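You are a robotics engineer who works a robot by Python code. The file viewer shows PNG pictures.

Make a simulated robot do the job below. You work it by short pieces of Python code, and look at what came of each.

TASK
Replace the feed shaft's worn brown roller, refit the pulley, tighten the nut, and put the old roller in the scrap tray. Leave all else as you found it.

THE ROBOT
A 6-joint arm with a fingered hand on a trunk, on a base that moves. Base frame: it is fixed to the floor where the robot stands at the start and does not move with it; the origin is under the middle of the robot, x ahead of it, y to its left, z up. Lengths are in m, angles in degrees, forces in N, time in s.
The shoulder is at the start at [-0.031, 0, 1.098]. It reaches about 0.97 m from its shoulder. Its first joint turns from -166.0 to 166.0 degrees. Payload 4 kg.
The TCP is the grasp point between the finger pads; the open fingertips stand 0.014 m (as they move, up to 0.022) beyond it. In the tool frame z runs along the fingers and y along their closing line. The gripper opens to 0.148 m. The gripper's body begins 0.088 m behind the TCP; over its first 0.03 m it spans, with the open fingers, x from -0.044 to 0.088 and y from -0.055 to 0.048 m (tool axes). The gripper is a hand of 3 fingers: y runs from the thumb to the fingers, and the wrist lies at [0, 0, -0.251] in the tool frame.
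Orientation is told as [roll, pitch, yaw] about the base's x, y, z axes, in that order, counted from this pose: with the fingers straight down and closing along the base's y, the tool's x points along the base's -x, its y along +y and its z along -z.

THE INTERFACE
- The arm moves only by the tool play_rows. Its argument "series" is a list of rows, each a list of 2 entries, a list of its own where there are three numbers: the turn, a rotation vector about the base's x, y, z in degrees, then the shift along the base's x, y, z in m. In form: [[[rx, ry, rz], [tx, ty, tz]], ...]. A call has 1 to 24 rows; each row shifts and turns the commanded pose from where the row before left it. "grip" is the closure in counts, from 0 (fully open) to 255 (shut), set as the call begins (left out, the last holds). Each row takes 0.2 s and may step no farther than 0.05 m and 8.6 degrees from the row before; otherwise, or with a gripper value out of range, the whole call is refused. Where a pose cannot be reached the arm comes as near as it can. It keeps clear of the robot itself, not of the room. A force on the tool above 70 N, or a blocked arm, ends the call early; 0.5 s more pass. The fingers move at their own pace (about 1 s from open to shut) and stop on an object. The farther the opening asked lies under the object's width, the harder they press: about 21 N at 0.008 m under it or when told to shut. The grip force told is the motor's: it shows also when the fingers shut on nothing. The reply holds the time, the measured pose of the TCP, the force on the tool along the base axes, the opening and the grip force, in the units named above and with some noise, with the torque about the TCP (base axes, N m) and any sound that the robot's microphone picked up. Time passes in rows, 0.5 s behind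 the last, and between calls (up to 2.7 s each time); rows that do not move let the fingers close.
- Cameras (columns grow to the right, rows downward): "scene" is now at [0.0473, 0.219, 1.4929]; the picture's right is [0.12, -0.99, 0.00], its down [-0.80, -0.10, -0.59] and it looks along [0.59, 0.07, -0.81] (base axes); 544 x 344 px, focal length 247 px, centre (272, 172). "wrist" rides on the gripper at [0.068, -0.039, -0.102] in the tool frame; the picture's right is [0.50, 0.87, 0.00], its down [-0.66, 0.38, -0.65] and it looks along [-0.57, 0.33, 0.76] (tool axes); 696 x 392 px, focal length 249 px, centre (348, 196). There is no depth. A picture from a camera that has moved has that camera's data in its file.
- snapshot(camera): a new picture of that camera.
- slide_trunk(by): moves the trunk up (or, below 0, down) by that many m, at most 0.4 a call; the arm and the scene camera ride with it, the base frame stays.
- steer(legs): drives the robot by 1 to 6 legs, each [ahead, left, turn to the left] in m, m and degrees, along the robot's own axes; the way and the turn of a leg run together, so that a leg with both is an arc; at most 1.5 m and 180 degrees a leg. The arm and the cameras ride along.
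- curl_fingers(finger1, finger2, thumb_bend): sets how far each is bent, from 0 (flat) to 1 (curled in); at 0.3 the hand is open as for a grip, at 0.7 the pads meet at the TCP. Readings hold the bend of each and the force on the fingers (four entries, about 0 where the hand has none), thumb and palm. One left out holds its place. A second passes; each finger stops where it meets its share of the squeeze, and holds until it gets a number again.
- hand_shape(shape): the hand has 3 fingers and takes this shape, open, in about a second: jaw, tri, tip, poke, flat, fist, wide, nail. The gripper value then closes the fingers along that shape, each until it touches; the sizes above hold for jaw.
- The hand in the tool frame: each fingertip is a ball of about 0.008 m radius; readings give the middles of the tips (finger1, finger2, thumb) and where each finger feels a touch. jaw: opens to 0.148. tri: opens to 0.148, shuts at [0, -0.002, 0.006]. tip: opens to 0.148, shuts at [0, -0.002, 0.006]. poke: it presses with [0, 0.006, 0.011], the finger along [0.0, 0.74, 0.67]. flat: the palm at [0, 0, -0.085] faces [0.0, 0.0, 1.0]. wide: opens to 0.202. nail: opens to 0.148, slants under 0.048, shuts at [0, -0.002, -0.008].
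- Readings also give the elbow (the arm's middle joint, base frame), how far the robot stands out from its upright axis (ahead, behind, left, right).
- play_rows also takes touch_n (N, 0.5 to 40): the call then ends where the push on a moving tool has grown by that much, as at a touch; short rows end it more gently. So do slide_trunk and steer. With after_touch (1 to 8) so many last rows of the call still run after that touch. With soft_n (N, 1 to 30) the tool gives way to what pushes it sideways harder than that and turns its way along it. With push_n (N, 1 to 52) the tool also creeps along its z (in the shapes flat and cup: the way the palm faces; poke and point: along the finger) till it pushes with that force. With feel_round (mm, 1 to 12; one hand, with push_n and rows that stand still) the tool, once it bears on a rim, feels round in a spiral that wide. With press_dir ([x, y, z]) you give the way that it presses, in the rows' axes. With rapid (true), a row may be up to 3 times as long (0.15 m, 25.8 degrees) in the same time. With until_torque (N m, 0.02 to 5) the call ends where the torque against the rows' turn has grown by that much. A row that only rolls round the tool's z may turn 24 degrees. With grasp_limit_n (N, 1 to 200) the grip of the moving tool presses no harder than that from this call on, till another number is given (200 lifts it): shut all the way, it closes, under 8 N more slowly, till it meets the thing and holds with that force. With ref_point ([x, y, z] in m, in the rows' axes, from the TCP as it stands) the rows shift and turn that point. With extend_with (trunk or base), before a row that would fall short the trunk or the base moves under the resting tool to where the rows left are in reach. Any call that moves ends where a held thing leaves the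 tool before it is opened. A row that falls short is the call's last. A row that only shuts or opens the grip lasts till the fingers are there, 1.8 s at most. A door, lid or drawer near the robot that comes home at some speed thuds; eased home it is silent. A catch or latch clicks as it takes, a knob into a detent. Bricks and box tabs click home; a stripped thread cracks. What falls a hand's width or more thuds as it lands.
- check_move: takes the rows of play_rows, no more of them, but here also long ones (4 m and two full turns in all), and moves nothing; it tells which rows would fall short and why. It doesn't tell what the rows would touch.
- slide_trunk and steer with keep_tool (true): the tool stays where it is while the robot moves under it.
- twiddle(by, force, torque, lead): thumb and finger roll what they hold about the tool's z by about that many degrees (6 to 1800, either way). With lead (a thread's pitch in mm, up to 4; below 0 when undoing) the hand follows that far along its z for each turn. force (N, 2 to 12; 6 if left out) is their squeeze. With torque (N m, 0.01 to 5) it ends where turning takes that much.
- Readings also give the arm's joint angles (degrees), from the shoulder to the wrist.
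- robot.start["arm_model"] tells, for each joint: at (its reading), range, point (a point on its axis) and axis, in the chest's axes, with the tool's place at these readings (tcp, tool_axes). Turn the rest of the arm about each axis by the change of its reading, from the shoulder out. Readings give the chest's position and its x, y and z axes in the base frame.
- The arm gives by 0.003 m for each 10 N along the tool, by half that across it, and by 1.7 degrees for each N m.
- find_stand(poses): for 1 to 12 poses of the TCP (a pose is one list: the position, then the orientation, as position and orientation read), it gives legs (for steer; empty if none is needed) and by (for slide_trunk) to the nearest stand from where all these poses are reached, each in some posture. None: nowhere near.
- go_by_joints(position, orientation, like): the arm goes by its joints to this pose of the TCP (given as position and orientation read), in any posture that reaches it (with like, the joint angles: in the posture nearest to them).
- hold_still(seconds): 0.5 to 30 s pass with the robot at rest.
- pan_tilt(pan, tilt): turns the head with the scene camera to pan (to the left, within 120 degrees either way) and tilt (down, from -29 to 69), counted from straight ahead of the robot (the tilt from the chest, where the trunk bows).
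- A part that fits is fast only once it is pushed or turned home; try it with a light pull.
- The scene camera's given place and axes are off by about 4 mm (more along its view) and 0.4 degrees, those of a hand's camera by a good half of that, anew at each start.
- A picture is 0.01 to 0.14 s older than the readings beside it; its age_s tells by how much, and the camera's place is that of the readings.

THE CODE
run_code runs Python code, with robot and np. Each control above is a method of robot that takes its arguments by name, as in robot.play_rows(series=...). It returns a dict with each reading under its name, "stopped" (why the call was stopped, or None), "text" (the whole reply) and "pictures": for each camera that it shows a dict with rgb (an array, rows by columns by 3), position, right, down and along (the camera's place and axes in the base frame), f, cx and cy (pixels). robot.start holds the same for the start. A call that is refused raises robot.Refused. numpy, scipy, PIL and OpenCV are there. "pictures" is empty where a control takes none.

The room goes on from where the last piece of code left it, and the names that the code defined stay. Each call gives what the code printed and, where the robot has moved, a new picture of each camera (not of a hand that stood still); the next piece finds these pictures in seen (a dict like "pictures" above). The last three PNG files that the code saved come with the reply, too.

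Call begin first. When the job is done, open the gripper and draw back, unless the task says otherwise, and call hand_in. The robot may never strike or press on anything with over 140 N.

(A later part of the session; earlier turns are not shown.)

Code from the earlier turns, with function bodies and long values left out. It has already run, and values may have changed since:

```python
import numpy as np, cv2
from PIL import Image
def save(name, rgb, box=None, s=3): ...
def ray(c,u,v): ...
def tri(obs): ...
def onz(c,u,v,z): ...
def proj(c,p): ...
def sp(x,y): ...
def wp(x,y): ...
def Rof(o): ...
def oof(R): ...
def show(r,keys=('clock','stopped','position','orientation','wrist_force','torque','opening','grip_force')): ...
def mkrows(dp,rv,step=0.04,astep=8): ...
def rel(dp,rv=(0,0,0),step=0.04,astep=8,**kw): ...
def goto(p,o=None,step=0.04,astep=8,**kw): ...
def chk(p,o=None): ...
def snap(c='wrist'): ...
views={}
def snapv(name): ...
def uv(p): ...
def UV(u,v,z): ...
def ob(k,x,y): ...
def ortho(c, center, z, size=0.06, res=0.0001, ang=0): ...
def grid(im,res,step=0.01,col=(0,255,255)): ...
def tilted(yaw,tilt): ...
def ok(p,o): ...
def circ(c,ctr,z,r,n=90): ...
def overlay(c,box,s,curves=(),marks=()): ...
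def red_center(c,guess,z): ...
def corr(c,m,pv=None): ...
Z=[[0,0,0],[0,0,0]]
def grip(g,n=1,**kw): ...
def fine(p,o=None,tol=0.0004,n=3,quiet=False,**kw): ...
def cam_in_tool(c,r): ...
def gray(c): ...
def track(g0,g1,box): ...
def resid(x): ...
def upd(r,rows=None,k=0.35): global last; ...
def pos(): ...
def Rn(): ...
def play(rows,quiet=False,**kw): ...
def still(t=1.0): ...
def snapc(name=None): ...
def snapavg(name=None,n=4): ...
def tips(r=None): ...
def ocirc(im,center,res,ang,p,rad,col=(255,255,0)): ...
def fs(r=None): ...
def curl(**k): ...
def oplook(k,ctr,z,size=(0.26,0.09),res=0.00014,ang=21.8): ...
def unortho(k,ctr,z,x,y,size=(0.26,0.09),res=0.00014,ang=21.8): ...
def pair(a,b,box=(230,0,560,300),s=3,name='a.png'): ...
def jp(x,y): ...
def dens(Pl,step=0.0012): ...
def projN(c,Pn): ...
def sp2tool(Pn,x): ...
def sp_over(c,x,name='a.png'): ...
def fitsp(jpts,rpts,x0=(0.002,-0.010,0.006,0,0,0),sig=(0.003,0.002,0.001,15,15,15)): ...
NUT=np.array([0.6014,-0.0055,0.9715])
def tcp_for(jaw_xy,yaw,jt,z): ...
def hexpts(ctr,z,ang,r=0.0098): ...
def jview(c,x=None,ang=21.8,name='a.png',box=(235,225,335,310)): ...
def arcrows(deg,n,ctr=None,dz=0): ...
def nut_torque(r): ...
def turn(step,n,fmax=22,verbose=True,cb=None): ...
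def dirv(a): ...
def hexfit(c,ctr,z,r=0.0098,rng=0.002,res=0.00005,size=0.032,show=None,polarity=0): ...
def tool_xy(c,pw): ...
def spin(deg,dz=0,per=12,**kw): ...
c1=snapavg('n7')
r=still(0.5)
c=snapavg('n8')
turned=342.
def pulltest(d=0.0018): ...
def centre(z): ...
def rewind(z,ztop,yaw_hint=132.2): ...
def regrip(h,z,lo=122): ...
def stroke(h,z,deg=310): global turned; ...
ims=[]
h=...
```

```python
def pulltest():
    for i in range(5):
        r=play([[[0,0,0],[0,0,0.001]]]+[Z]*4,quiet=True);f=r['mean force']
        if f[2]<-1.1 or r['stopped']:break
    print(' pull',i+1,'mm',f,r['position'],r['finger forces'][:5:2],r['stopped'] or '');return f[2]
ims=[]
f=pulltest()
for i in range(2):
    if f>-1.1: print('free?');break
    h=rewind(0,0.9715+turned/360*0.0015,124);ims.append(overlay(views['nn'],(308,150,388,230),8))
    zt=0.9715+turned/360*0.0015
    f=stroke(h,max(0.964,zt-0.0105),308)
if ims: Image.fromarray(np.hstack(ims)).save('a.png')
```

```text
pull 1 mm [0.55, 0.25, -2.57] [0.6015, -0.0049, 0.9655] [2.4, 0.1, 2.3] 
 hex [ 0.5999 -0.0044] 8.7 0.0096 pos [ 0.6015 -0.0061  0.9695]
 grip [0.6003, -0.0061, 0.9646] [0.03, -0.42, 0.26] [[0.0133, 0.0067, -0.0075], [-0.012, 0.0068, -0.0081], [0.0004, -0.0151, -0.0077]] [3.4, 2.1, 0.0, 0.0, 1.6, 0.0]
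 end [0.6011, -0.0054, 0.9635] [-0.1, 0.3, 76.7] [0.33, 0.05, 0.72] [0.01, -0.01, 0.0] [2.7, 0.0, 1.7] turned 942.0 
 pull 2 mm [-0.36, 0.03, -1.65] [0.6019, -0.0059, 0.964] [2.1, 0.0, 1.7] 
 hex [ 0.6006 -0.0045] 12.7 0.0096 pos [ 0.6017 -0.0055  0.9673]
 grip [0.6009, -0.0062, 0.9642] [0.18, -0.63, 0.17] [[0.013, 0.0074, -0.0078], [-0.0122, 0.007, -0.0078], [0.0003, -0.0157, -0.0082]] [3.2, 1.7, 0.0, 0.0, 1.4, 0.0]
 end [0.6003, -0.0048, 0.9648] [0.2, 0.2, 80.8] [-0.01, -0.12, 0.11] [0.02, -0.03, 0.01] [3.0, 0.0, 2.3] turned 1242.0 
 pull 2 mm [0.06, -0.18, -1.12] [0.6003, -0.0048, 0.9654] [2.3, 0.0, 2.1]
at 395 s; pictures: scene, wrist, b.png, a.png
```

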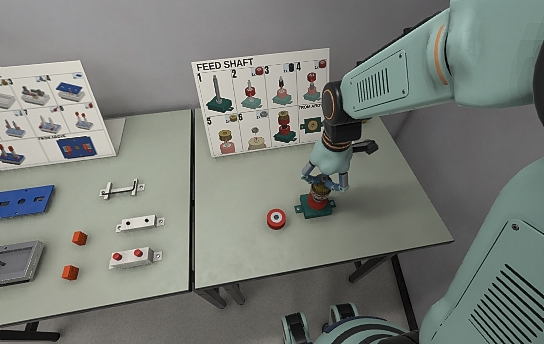

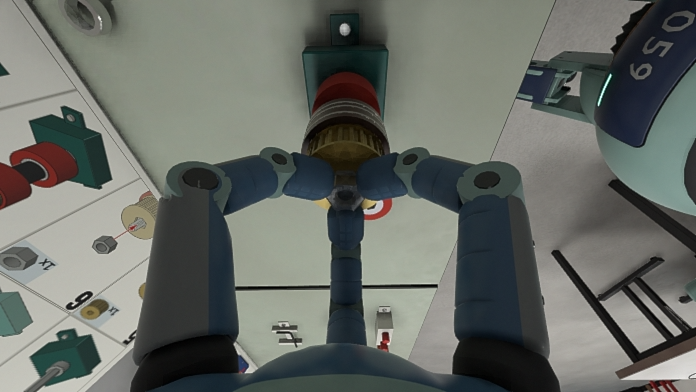

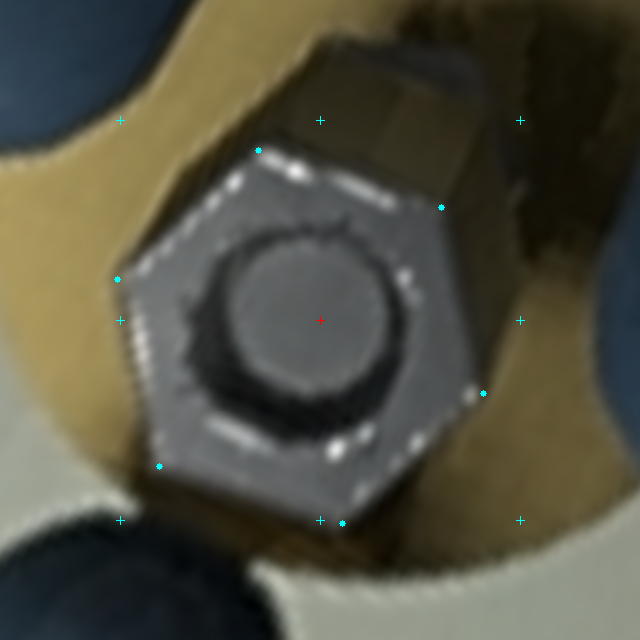

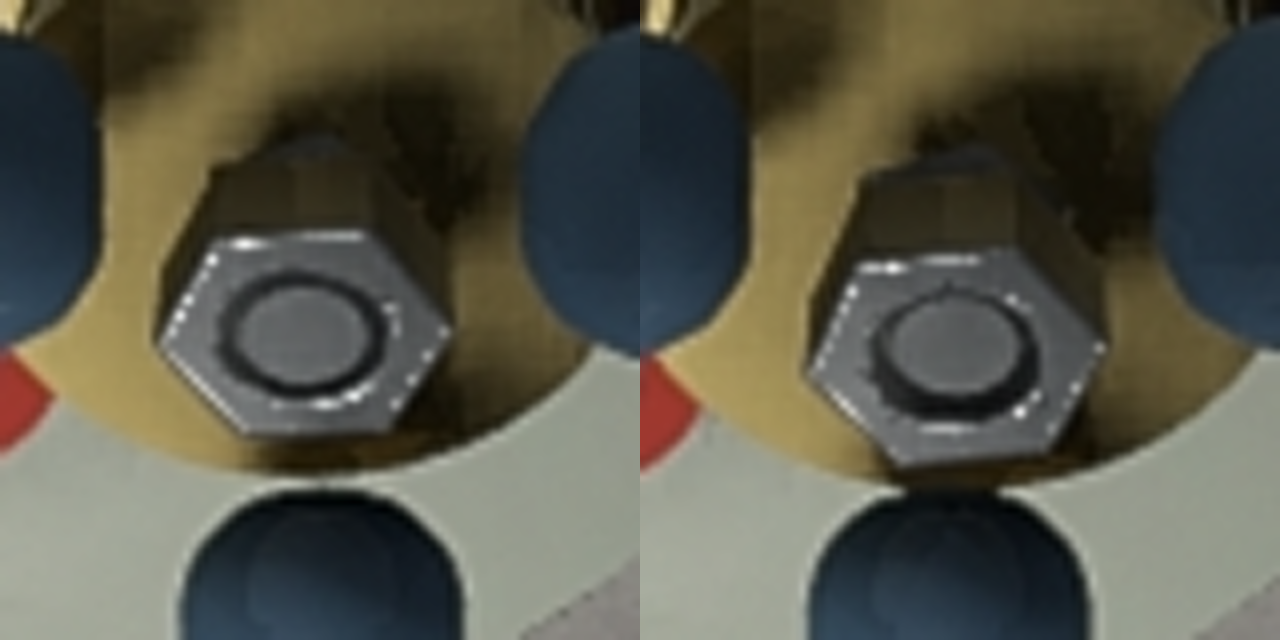

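```python
ims=[]
for i in range(2):
    if f>-1.1: print('free?');break
    h=rewind(0,0.9718+turned/360*0.0015,124);ims.append(overlay(views['nn'],(308,150,388,230),8))
    zt=0.9718+turned/360*0.0015
    f=stroke(h,max(0.964,zt-0.0110),305)
ims.append(overlay(snapavg('nl'),(308,150,388,230),8))
if ims: Image.fromarray(np.hstack(ims)).save('a.png')
```

```text
hex [ 0.5996 -0.0054] 17.4 0.0097 pos [ 0.601  -0.0057  0.969 ]
 grip [0.6004, -0.0063, 0.9674] [-0.05, -0.31, 0.27] [[0.0125, 0.0076, -0.0077], [-0.0123, 0.0072, -0.0076], [0.0004, -0.0161, -0.0076]] [3.0, 1.9, 0.1, 0.0, 1.8, 0.1]
 end [0.6005, -0.0058, 0.9679] [0.1, -0.2, 82.7] [-0.11, -0.14, 0.29] [-0.04, -0.01, 0.03] [2.5, 0.0, 2.2] turned 1539.0 
 pull 5 mm [-0.07, 0.19, -0.39] [0.6011, -0.0062, 0.971] [2.4, 0.0, 1.8] 
free?
at 416 s; pictures: scene, wrist, b.png, a.png
```

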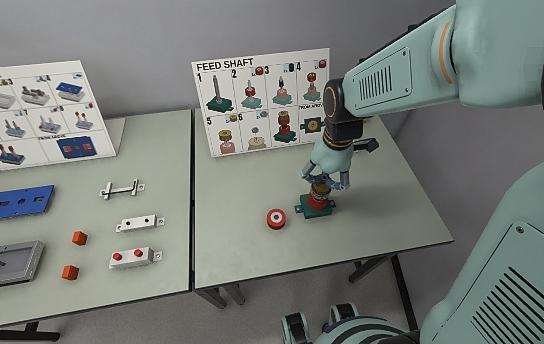

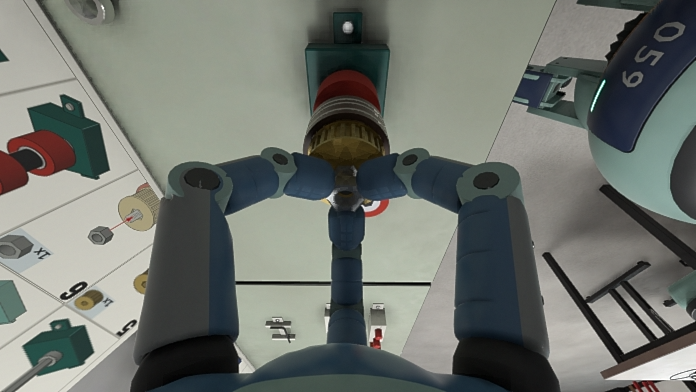

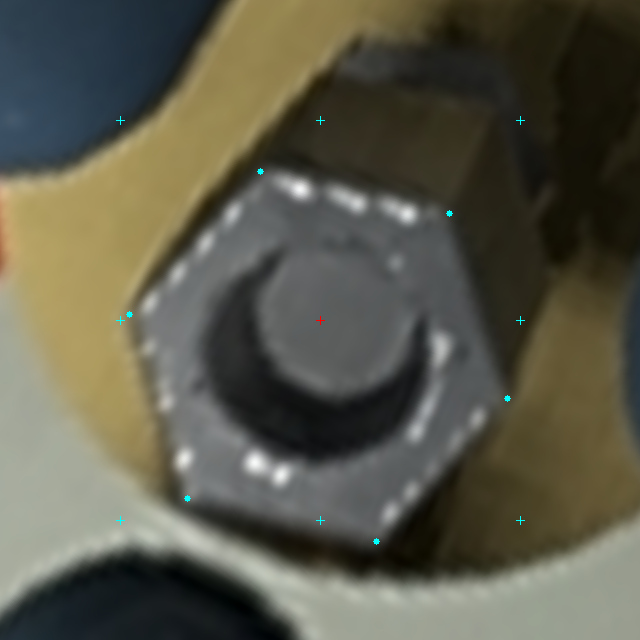

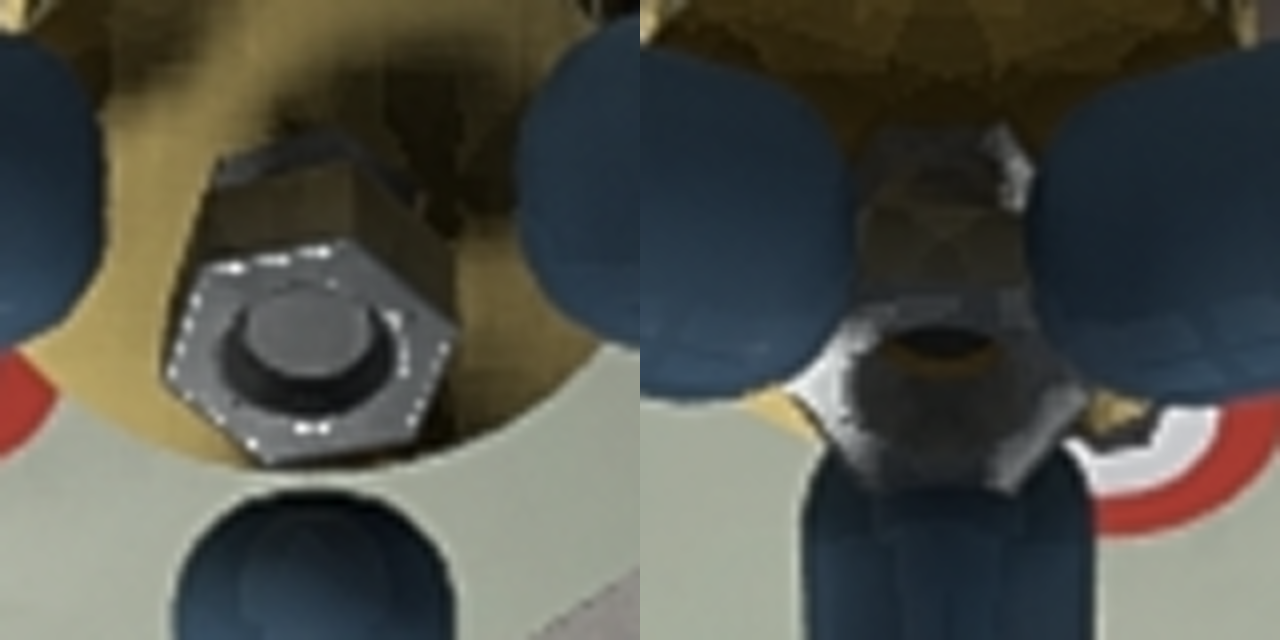

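```python
r=rel([0,0,0.008],step=0.002);fs()
r=rel([0,0,0.02],step=0.005);r=still(0.5);fs()
c=snapavg('nf');save('a.png',c['rgb'],(288,100,408,230),9)
```

```text
clock: 416.9 | stopped: None | position: [0.6009, -0.0059, 0.9785] | orientation: [0.1, -0.2, 82.6] | wrist_force: [-0.3, -0.1, 0.5] | torque: [0.02, 0.02, -0.01] | opening: 0.0139 | grip_force: 3.2
tips [[0.0138, 0.0067, -0.0089], [-0.0129, 0.007, -0.0089], [-0.0004, -0.0156, -0.0075]] ff [2.3, 2.6, 0.0, 0.1, 1.8, 0.1] touch [[0.0074, 0.0026, -0.008], [-0.0066, 0.0034, -0.0074], [0.0004, -0.0095, -0.0083]] open 0.0139 gf 3.2
clock: 418.2 | stopped: None | position: [0.601, -0.0046, 0.9997] | orientation: [0.1, -0.2, 82.6] | wrist_force: [-0.3, 1.1, -0.5] | torque: [0.02, -0.01, -0.02] | opening: 0.0146 | grip_force: 3.0
tips [[0.0138, 0.0067, -0.0089], [-0.0129, 0.007, -0.0089], [-0.0001, -0.0162, -0.0092]] ff [2.5, 2.7, 0.0, 0.0, 2.3, 0.0] touch [[0.0069, 0.0043, -0.0085], [-0.0068, 0.0042, -0.0083], [-0.0002, -0.0087, -0.0094]] open 0.0146 gf 2.9
at 419 s; pictures: scene, wrist, a.png
```

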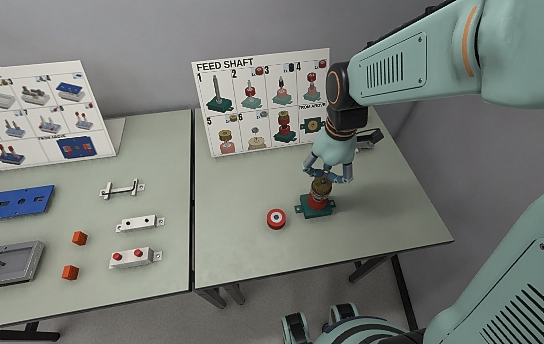

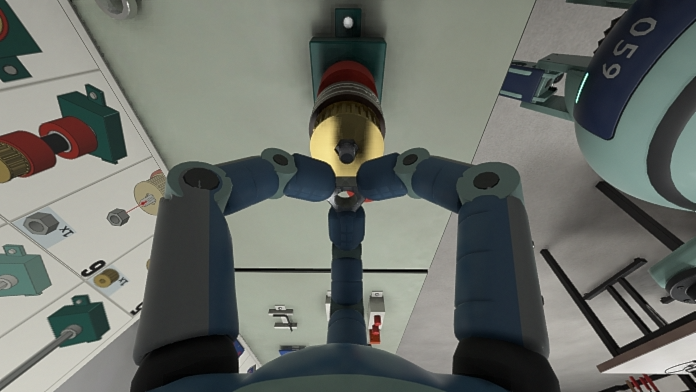

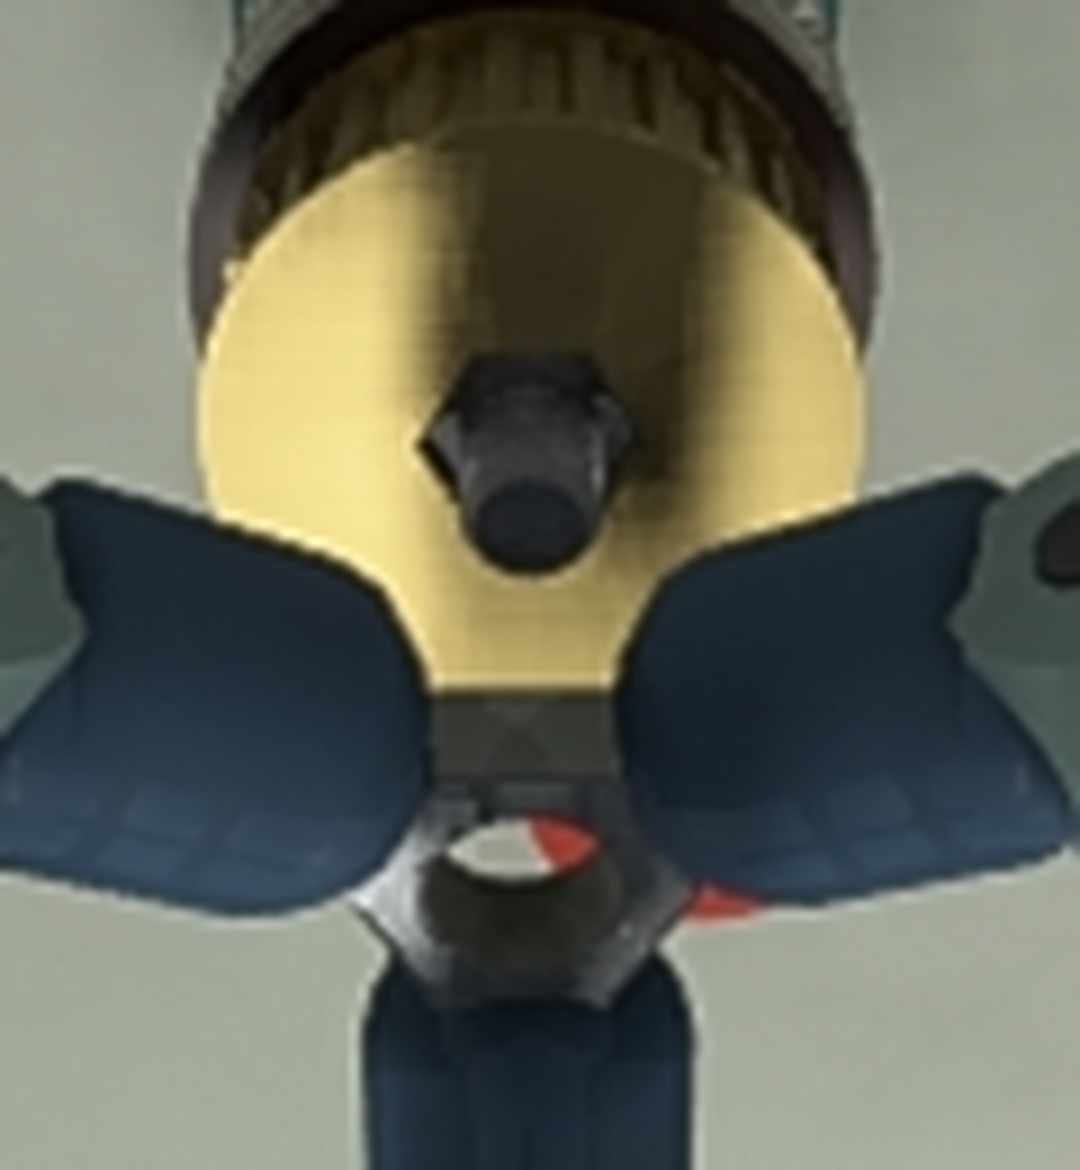

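```python
spin(-90,per=15)
NP=UV(0.48,-0.375,0)
goto(NP+[0,0,1.0],[0,0,-38.2],step=0.02)
goto(NP+[0,0,0.84],[0,0,-38.2],step=0.02);fs()
r=goto(NP+[0,0,0.817],[0,0,-38.2],step=0.0015,touch_n=2.0);fs()
c=snapavg('np0');save('a.png',c['rgb'],(288,130,408,240),8)
```

```text
clock: 422.6 | stopped: None | position: [0.5856, -0.1701, 0.9986] | orientation: [-0.1, 0.0, -38.2] | wrist_force: [0.2, -0.4, -0.1] | torque: [-0.01, -0.01, -0.01] | opening: 0.0145 | grip_force: 3.0
clock: 424.6 | stopped: None | position: [0.5834, -0.1702, 0.8385] | orientation: [-0.4, 0.1, -38.0] | wrist_force: [0.8, -0.5, -0.4] | torque: [0.06, 0.0, 0.0] | opening: 0.0141 | grip_force: 3.3
tips [[0.0119, 0.0071, -0.0088], [-0.0132, 0.0069, -0.0079], [-0.0006, -0.0157, -0.0082]] ff [2.1, 2.7, 0.1, 0.0, 2.0, 0.0] touch [[0.0067, 0.0039, -0.0075], [-0.008, 0.0035, -0.0079], [0.0, -0.0088, -0.0078]] open 0.0141 gf 3.3
clock: 428.0 | stopped: stopped in row 15: the force on the tool changed by as much as was asked; the commanded pose now lies on the row's line, as far along as the tool got | position: [0.5845, -0.1705, 0.8195] | orientation: [0.2, -0.3, -38.6] | wrist_force: [-0.1, -0.1, 0.3] | torque: [0.01, 0.03, -0.02] | opening: 0.0145 | grip_force: 3.2
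tips [[0.0133, 0.0074, -0.0085], [-0.0116, 0.0073, -0.0085], [-0.0006, -0.0157, -0.0082]] ff [2.6, 2.6, 0.0, 0.0, 2.3, 0.0] touch [[0.0075, 0.0034, -0.0072], [-0.0073, 0.0042, -0.0077], [-0.0003, -0.0095, -0.0081]] open 0.0145 gf 3.2
at 428 s; pictures: scene, wrist, a.png
```

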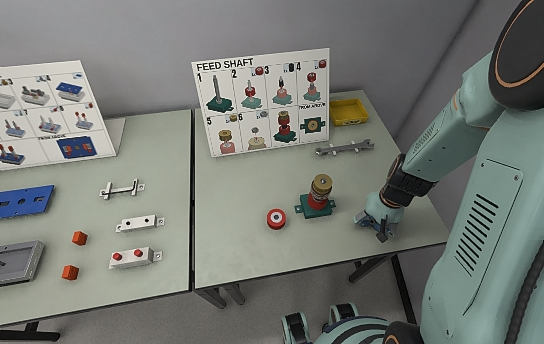

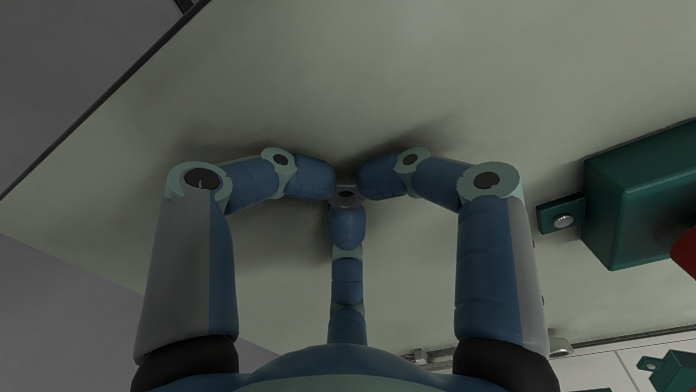

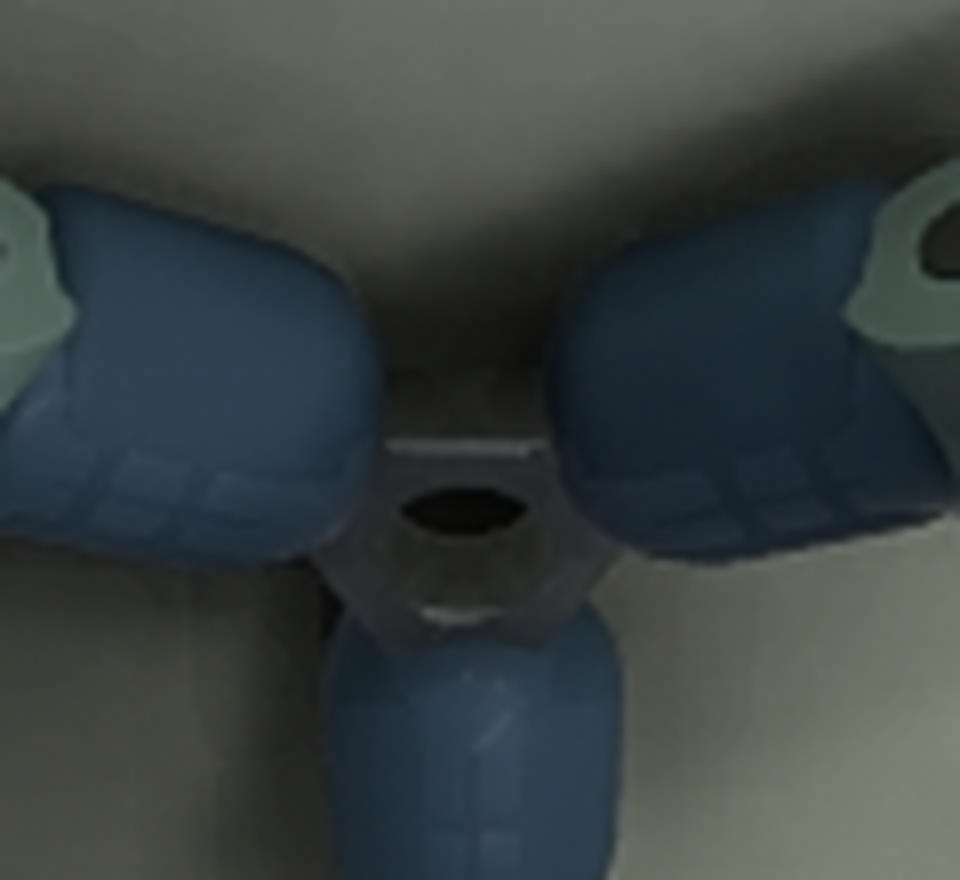

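```python
r=grip(203,4);fs()
rel([0,0,0.03],step=0.006);still(0.5)
c=snapavg('np1');hN=hexfit(c,NP,0.8287,rng=0.003,show='a.png');print(hN)
rel([0,0,0.17])
upd(robot.hand_shape(shape='tri'),[]);grip(140,2);fs()
goto([NUT[0],NUT[1],1.02],[0,0,-38.2]);goto([NUT[0],NUT[1],0.985],[0,0,-38.2],step=0.01);still(0.5)
c=snapavg('p0');save('b.png',c['rgb'],(288,100,408,220),9)
print(hexfit(c,NUT,0.9635,r=0.008,show='c.png'))
```

```text
tips [[0.0205, 0.0116, -0.0078], [-0.0199, 0.0112, -0.0072], [0.0008, -0.0235, -0.0077]] ff [0.0, 0.0, 0.0, 0.0, 0.0, 0.1] touch None open 0.0305 gf 0.1
clock: 431.0 | stopped: None | position: [0.5843, -0.172, 0.8508] | orientation: [0.2, -0.3, -38.6] | wrist_force: [0.5, 0.2, -1.1] | torque: [0.01, 0.0, 0.0] | opening: 0.0305 | grip_force: 0.1
(array([ 0.5836036 , -0.17049444]), np.float64(22.203739850297826), np.float64(0.009871390952201556))
clock: 433.0 | stopped: None | position: [0.5852, -0.1714, 1.0199] | orientation: [0.2, -0.3, -38.6] | wrist_force: [1.2, 0.1, 0.6] | torque: [-0.01, 0.0, -0.02] | opening: 0.0305 | grip_force: 0.0
tips [[0.0355, 0.0193, 0.0054], [-0.0349, 0.0201, 0.0057], [0.0005, -0.0409, 0.0053]] ff [0.1, 0.0, 0.0, 0.0, 0.1, 0.1] touch None open 0.0663 gf 0.0
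clock: 437.7 | stopped: None | position: [0.6015, -0.0046, 1.0206] | orientation: [0.0, -0.1, -38.1] | wrist_force: [0.1, -0.7, 0.2] | torque: [0.02, -0.01, -0.01] | opening: 0.0665 | grip_force: 0.0
clock: 439.0 | stopped: None | position: [0.602, -0.0046, 0.9859] | orientation: [-0.1, 0.1, -38.1] | wrist_force: [-0.4, -0.3, 0.2] | torque: [0.04, -0.03, -0.03] | opening: 0.0665 | grip_force: 0.1
(array([ 0.60165245, -0.00430407]), np.float64(25.462519276737794), np.float64(0.007726978979380028))
at 439 s; pictures: scene, wrist, a.png, b.png, c.png
```

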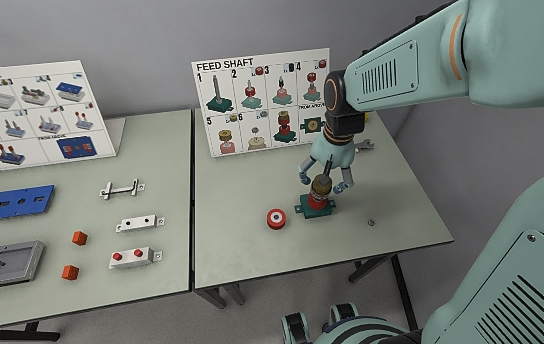

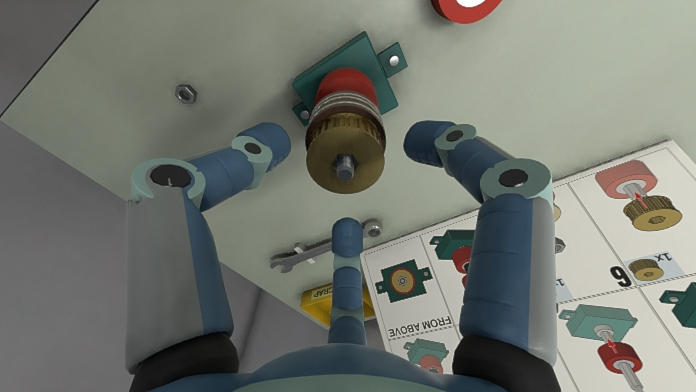

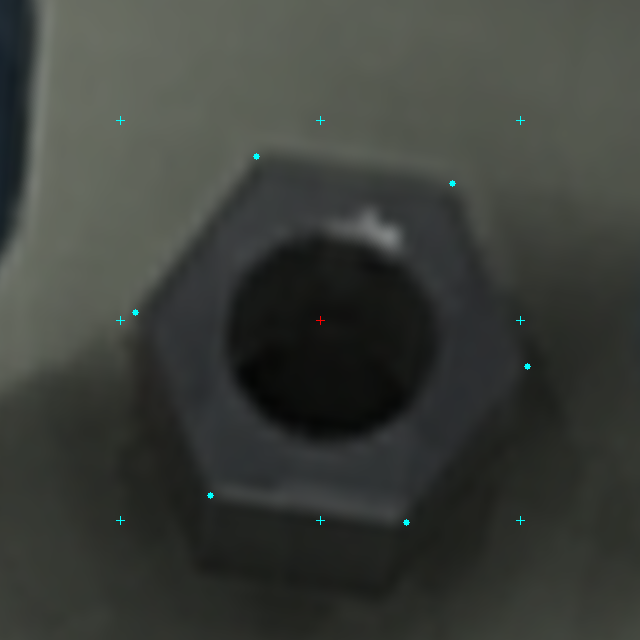

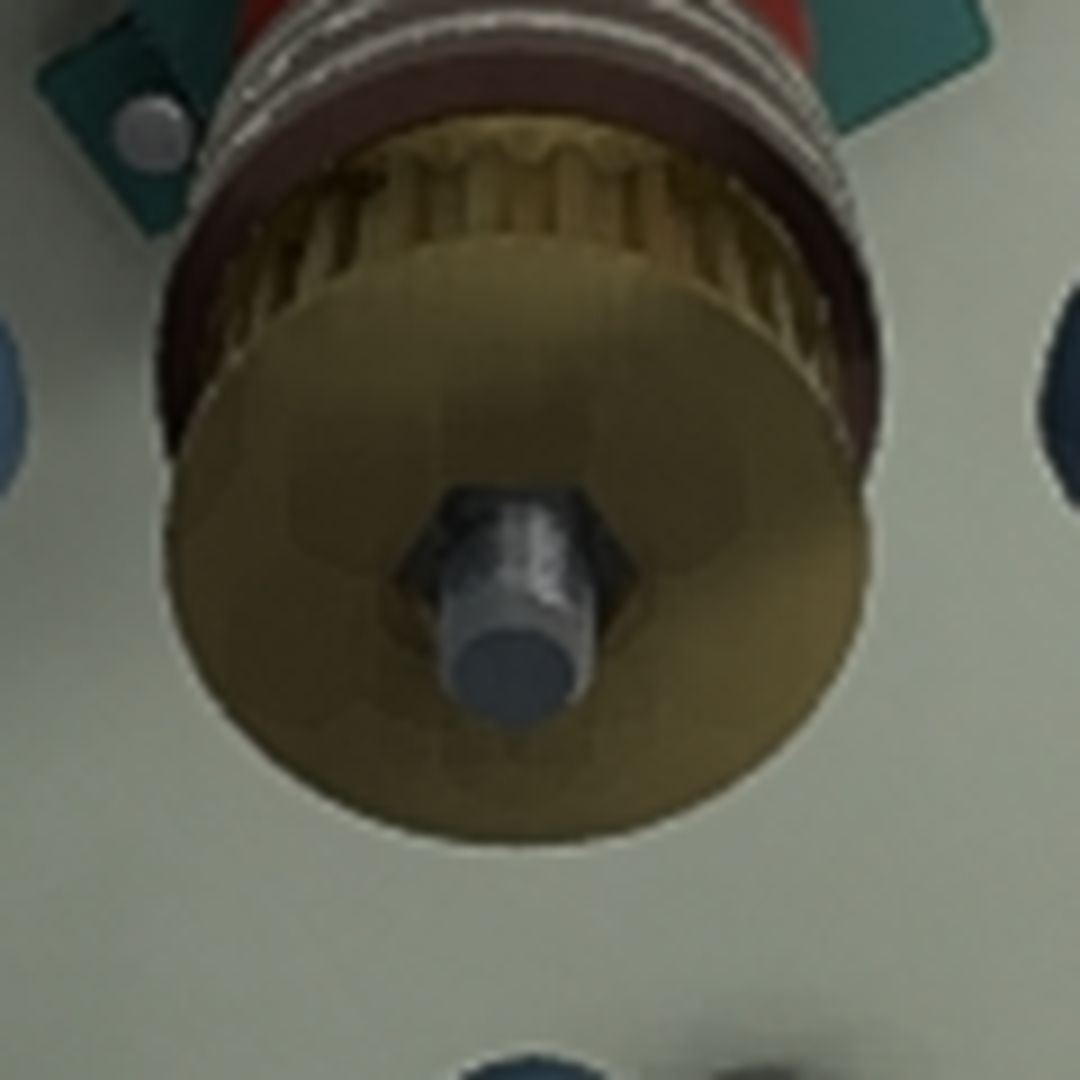

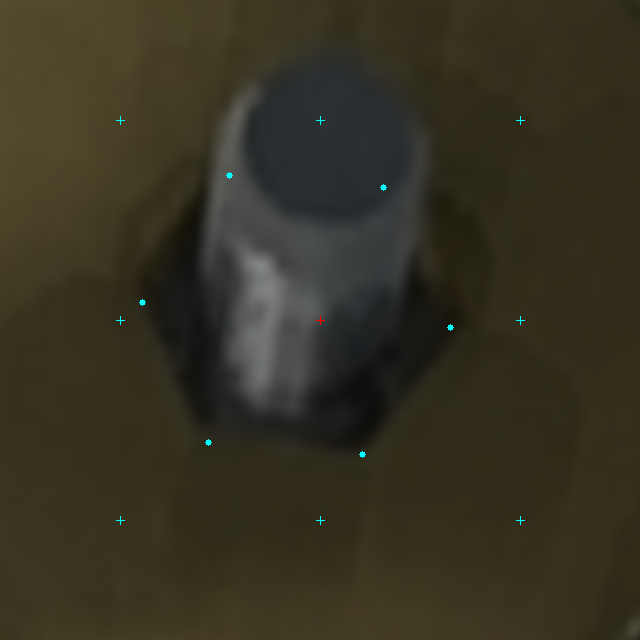

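```python
r=goto([NUT[0],NUT[1],0.9600],[0,0,-38.2],step=0.004,touch_n=3)
r=play([Z]*9,grip=255,grasp_limit_n=7);fs()
r=still(0.6);print(r['mean force']);fs()
c=snapavg('p1');save('a.png',c['rgb'],(268,100,428,260),7)
```

```text
clock: 441.2 | stopped: None | position: [0.6001, -0.0049, 0.96] | orientation: [-0.1, 0.2, -38.1] | wrist_force: [-0.5, 0.0, 0.0] | torque: [0.05, 0.01, 0.05] | opening: 0.0665 | grip_force: 0.1
clock: 444.2 | stopped: None | position: [0.6002, -0.0049, 0.9599] | orientation: [-0.1, 0.1, -38.1] | wrist_force: [0.6, -1.0, 0.3] | torque: [0.01, 0.0, -0.02] | opening: 0.0426 | grip_force: 6.9
tips [[0.0242, 0.0136, 0.0054], [-0.025, 0.0146, 0.0062], [-0.0005, -0.0281, 0.0046]] ff [5.3, 6.2, 0.1, 0.1, 5.5, 0.1] touch [[0.0199, 0.0113, 0.0053], [-0.0206, 0.0117, 0.0063], [-0.0008, -0.0233, 0.0043]] open 0.0426 gf 6.9
[0.64, -0.66, 0.33]
tips [[0.0242, 0.0136, 0.0054], [-0.025, 0.0146, 0.0062], [-0.0005, -0.0281, 0.0046]] ff [5.5, 6.2, 0.0, 0.0, 5.6, 0.0] touch [[0.0199, 0.0109, 0.0063], [-0.02, 0.0119, 0.0062], [-0.0003, -0.0234, 0.0055]] open 0.0426 gf 7.1
at 445 s; pictures: scene, wrist, a.png
```

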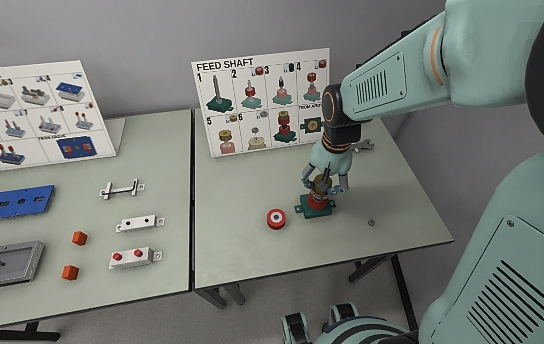

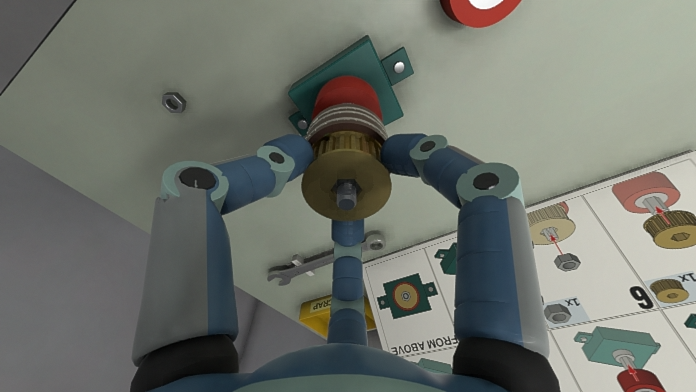

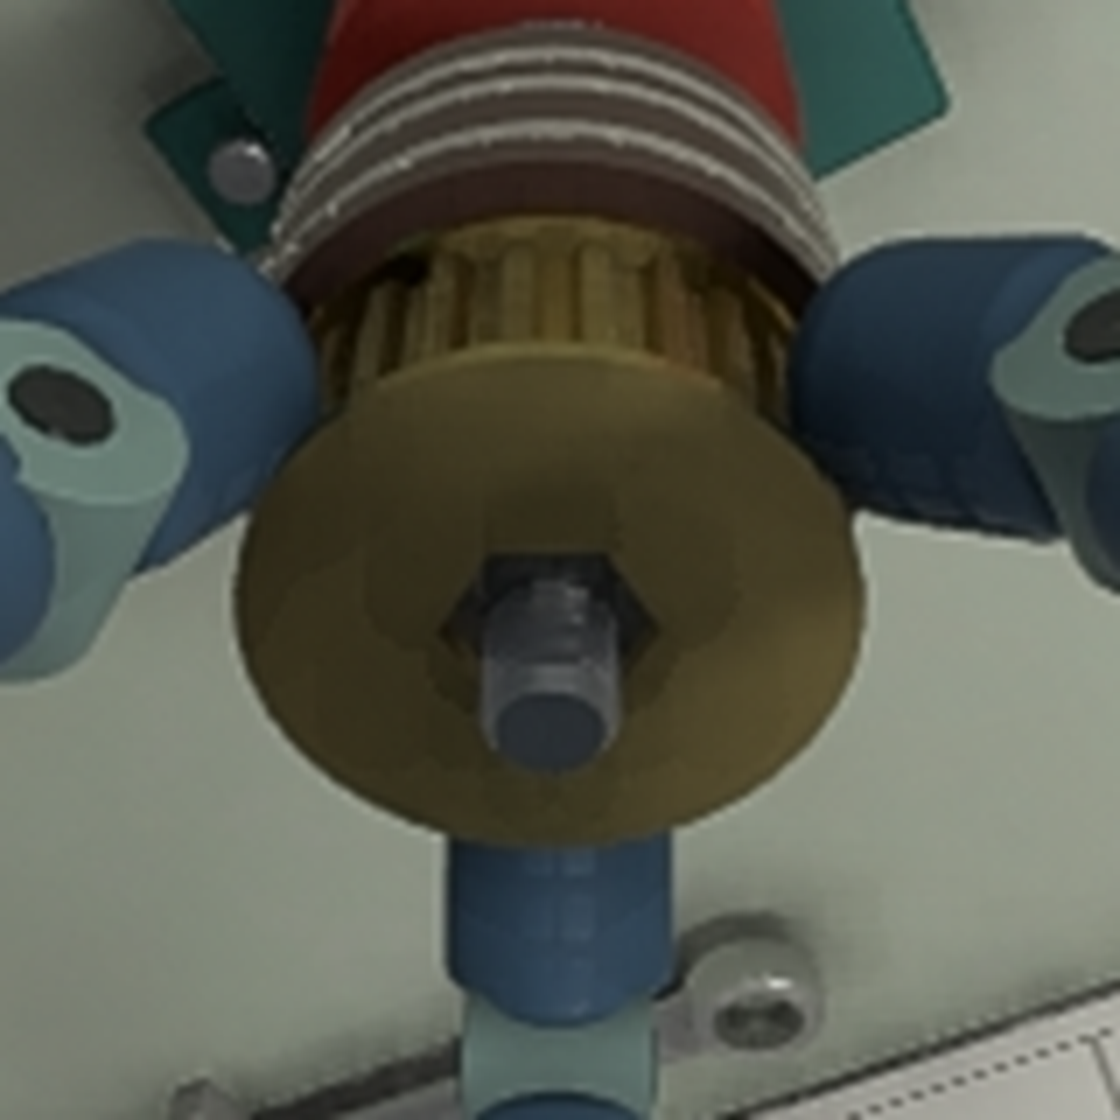

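```python
for i in range(5):
    r=play([[[0,0,0],[0,0,0.003]]]*3+[Z]*3,quiet=True,touch_n=8);print(r['position'],r['mean force'] if 'mean force' in r else r['wrist_force'],r['finger forces'][:5],r['stopped'] or '')
    if r['stopped']:break
c=snapavg('p2');save('a.png',c['rgb'],(268,80,428,240),7)
```

```text
[0.6014, -0.0054, 0.9685] [0.52, 0.7, -0.84] [5.9, 6.9, 0.1, 0.0, 6.1] 
[0.6006, -0.0055, 0.9765] [-0.09, -0.17, -0.85] [5.8, 6.2, 0.0, 0.0, 6.6] 
[0.6009, -0.0049, 0.9877] [-0.11, -0.35, -0.96] [5.9, 6.2, 0.1, 0.0, 6.6] 
[0.6009, -0.0057, 0.9945] [0.31, -0.24, -0.67] [5.7, 6.5, 0.0, 0.1, 5.9] 
[0.6025, -0.006, 1.0042] [-0.03, -0.05, -0.79] [5.8, 6.5, 0.0, 0.1, 6.1]
at 452 s; pictures: scene, wrist, a.png
```

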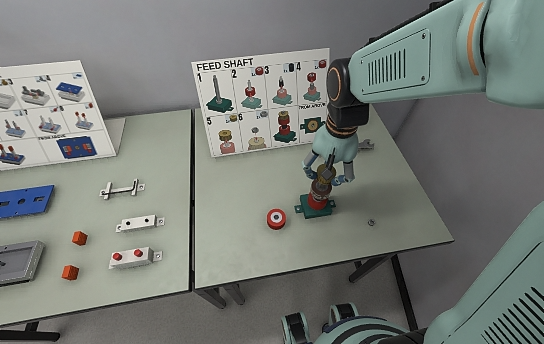

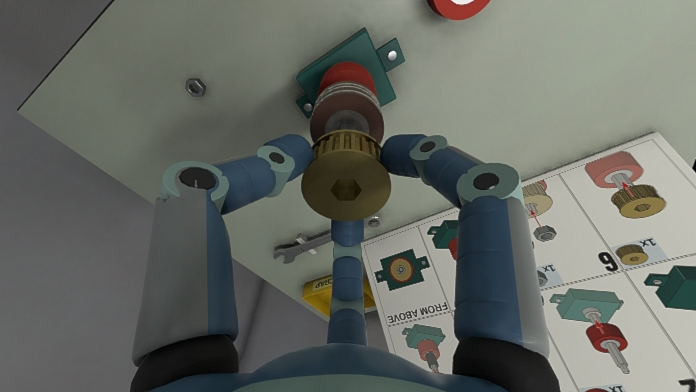

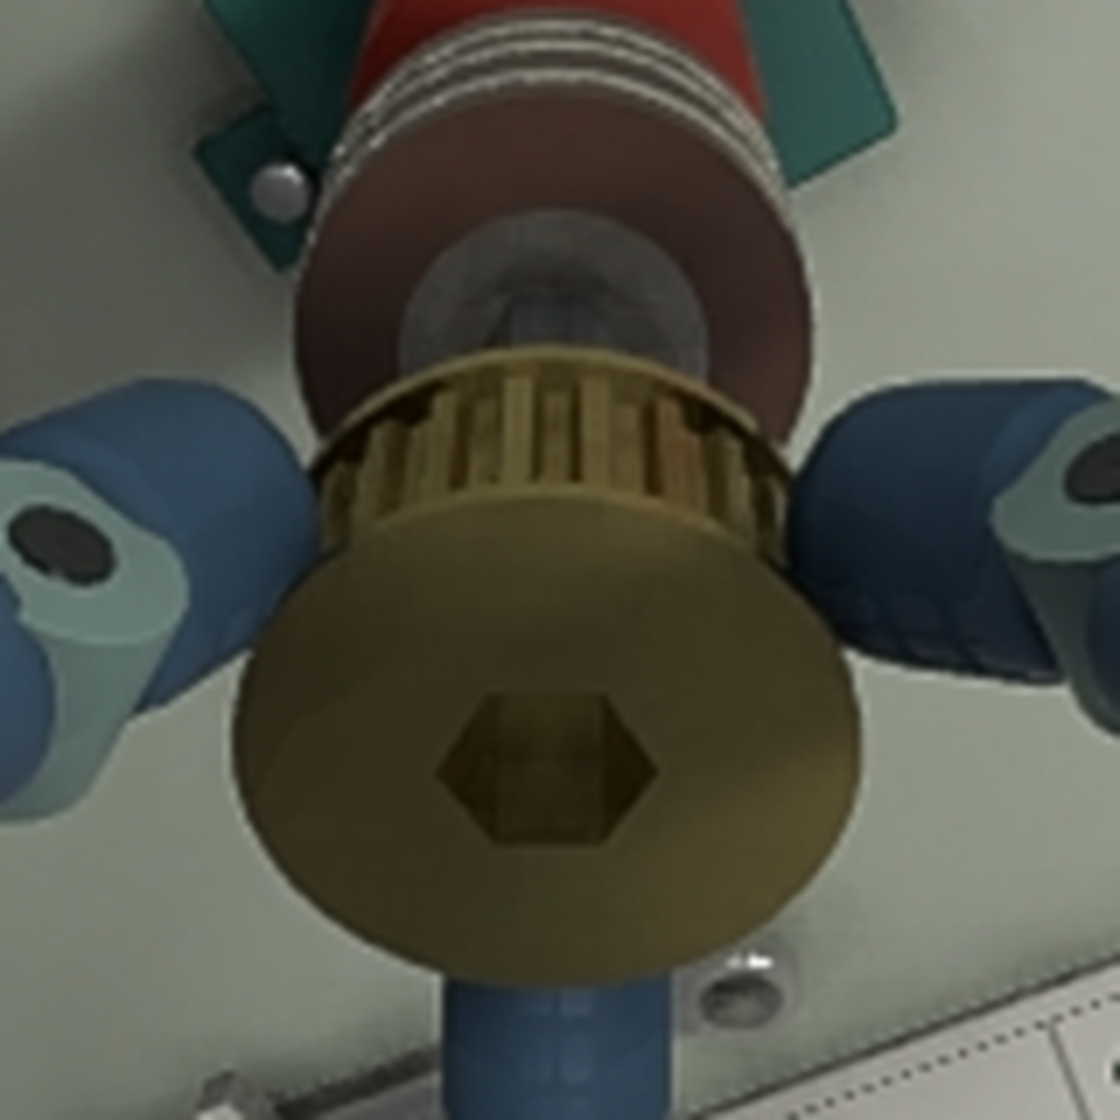

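```python
PP=UV(0.60,-0.39,0)
goto(PP+[0,0,1.01],[0,0,-38.2],step=0.02)
goto(PP+[0,0,0.855],[0,0,-38.2],step=0.02)
r=goto(PP+[0,0,0.830],[0,0,-38.2],step=0.0015,touch_n=2.0);r=still(0.6);print(r['mean force'],r['position']);fs()
PPa=pos()
```

```text
clock: 454.0 | stopped: None | position: [0.7031, -0.1413, 1.0083] | orientation: [-0.1, 0.3, -38.1] | wrist_force: [-0.2, 0.9, -1.2] | torque: [0.01, 0.04, 0.01] | opening: 0.0426 | grip_force: 7.1
clock: 456.1 | stopped: None | position: [0.6998, -0.1393, 0.8569] | orientation: [-0.2, 0.2, -38.1] | wrist_force: [-0.7, 0.7, -1.0] | torque: [0.0, 0.0, 0.05] | opening: 0.0424 | grip_force: 7.2
clock: 459.3 | stopped: stopped in row 14: the force on the tool changed by as much as was asked; the commanded pose now lies on the row's line, as far along as the tool got | position: [0.6985, -0.1388, 0.8387] | orientation: [0.4, -0.2, -38.1] | wrist_force: [-0.3, 0.2, -0.1] | torque: [0.0, -0.05, -0.02] | opening: 0.0424 | grip_force: 6.7
[0.07, -0.21, 0.04] [0.6986, -0.1387, 0.8387]
tips [[0.0249, 0.0146, 0.0058], [-0.0244, 0.0144, 0.0062], [-0.0003, -0.0291, 0.0047]] ff [5.8, 6.7, 0.0, 0.0, 6.4, 0.0] touch [[0.02, 0.0119, 0.0059], [-0.0194, 0.0114, 0.006], [0.0002, -0.0231, 0.005]] open 0.0421 gf 7.1
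at 460 s; pictures: scene, wrist
```

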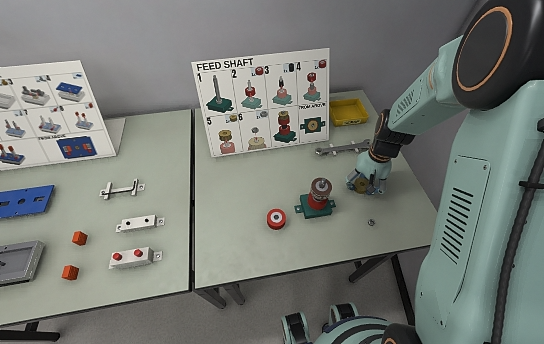

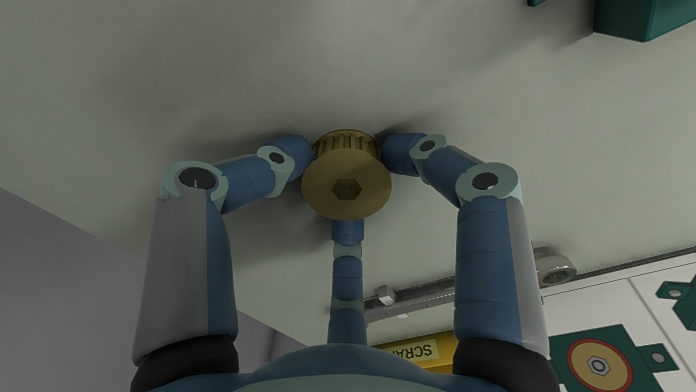

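```python
r=grip(140,4);rel([0,0,0.035],step=0.008)
c=snapavg('p3');hP=hexfit(c,PPa,0.8425,r=0.008,rng=0.003,show='a.png');print(hP)
rel([0,0,0.14]);grip(120,2)
goto([NUT[0],NUT[1],1.01],[0,0,-38.2]);still(0.5)
c=snapavg('b0');save('b.png',c['rgb'],(288,60,408,200),8)
goto([NUT[0],NUT[1],0.96],[0,0,-38.2],step=0.012)
r=goto([NUT[0],NUT[1],0.934],[0,0,-38.2],step=0.004,touch_n=3)
r=play([Z]*10,grip=255,grasp_limit_n=7);r=still(0.6);print(r['mean force']);fs()
c=snapavg('b1');save('c.png',c['rgb'],(268,100,428,260),7)
```

```text
clock: 463.2 | stopped: None | position: [0.7007, -0.1392, 0.8738] | orientation: [0.4, -0.3, -38.1] | wrist_force: [-0.5, 0.5, -0.6] | torque: [-0.01, -0.01, -0.02] | opening: 0.0664 | grip_force: 0.0
(array([ 0.70175723, -0.13988352]), np.float64(24.02542572037655), np.float64(0.008353037343489968))
clock: 464.5 | stopped: None | position: [0.7013, -0.1398, 1.0153] | orientation: [0.4, -0.3, -38.1] | wrist_force: [0.3, -1.3, 0.6] | torque: [-0.01, 0.01, 0.03] | opening: 0.0664 | grip_force: 0.0
clock: 466.7 | stopped: None | position: [0.6019, -0.0054, 1.009] | orientation: [-0.1, -0.1, -38.1] | wrist_force: [0.0, -0.2, -0.8] | torque: [0.0, -0.01, -0.01] | opening: 0.0775 | grip_force: 0.0
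clock: 468.5 | stopped: None | position: [0.5999, -0.0065, 0.9596] | orientation: [-0.1, 0.0, -38.2] | wrist_force: [0.0, 0.4, -0.3] | torque: [0.0, 0.03, 0.0] | opening: 0.0775 | grip_force: 0.1
clock: 470.3 | stopped: None | position: [0.6022, -0.0042, 0.9351] | orientation: [-0.1, 0.0, -38.2] | wrist_force: [-0.4, -0.2, -0.7] | torque: [-0.01, -0.02, -0.01] | opening: 0.0775 | grip_force: 0.0
clock: 473.3 | stopped: None | position: [0.6024, -0.0042, 0.935] | orientation: [-0.1, -0.1, -38.2] | wrist_force: [0.4, -0.6, 0.5] | torque: [-0.01, -0.02, 0.02] | opening: 0.0494 | grip_force: 7.2
[0.36, -0.16, 0.67]
tips [[0.0265, 0.0151, 0.0061], [-0.0287, 0.0175, 0.0066], [-0.0001, -0.0331, 0.0066]] ff [5.7, 7.3, 0.0, 0.0, 7.0, 0.0] touch [[0.0222, 0.012, 0.0059], [-0.0249, 0.0121, 0.0061], [-0.0009, -0.0285, 0.0057]] open 0.0494 gf 7.0
at 474 s; pictures: scene, wrist, a.png, b.png, c.png
```

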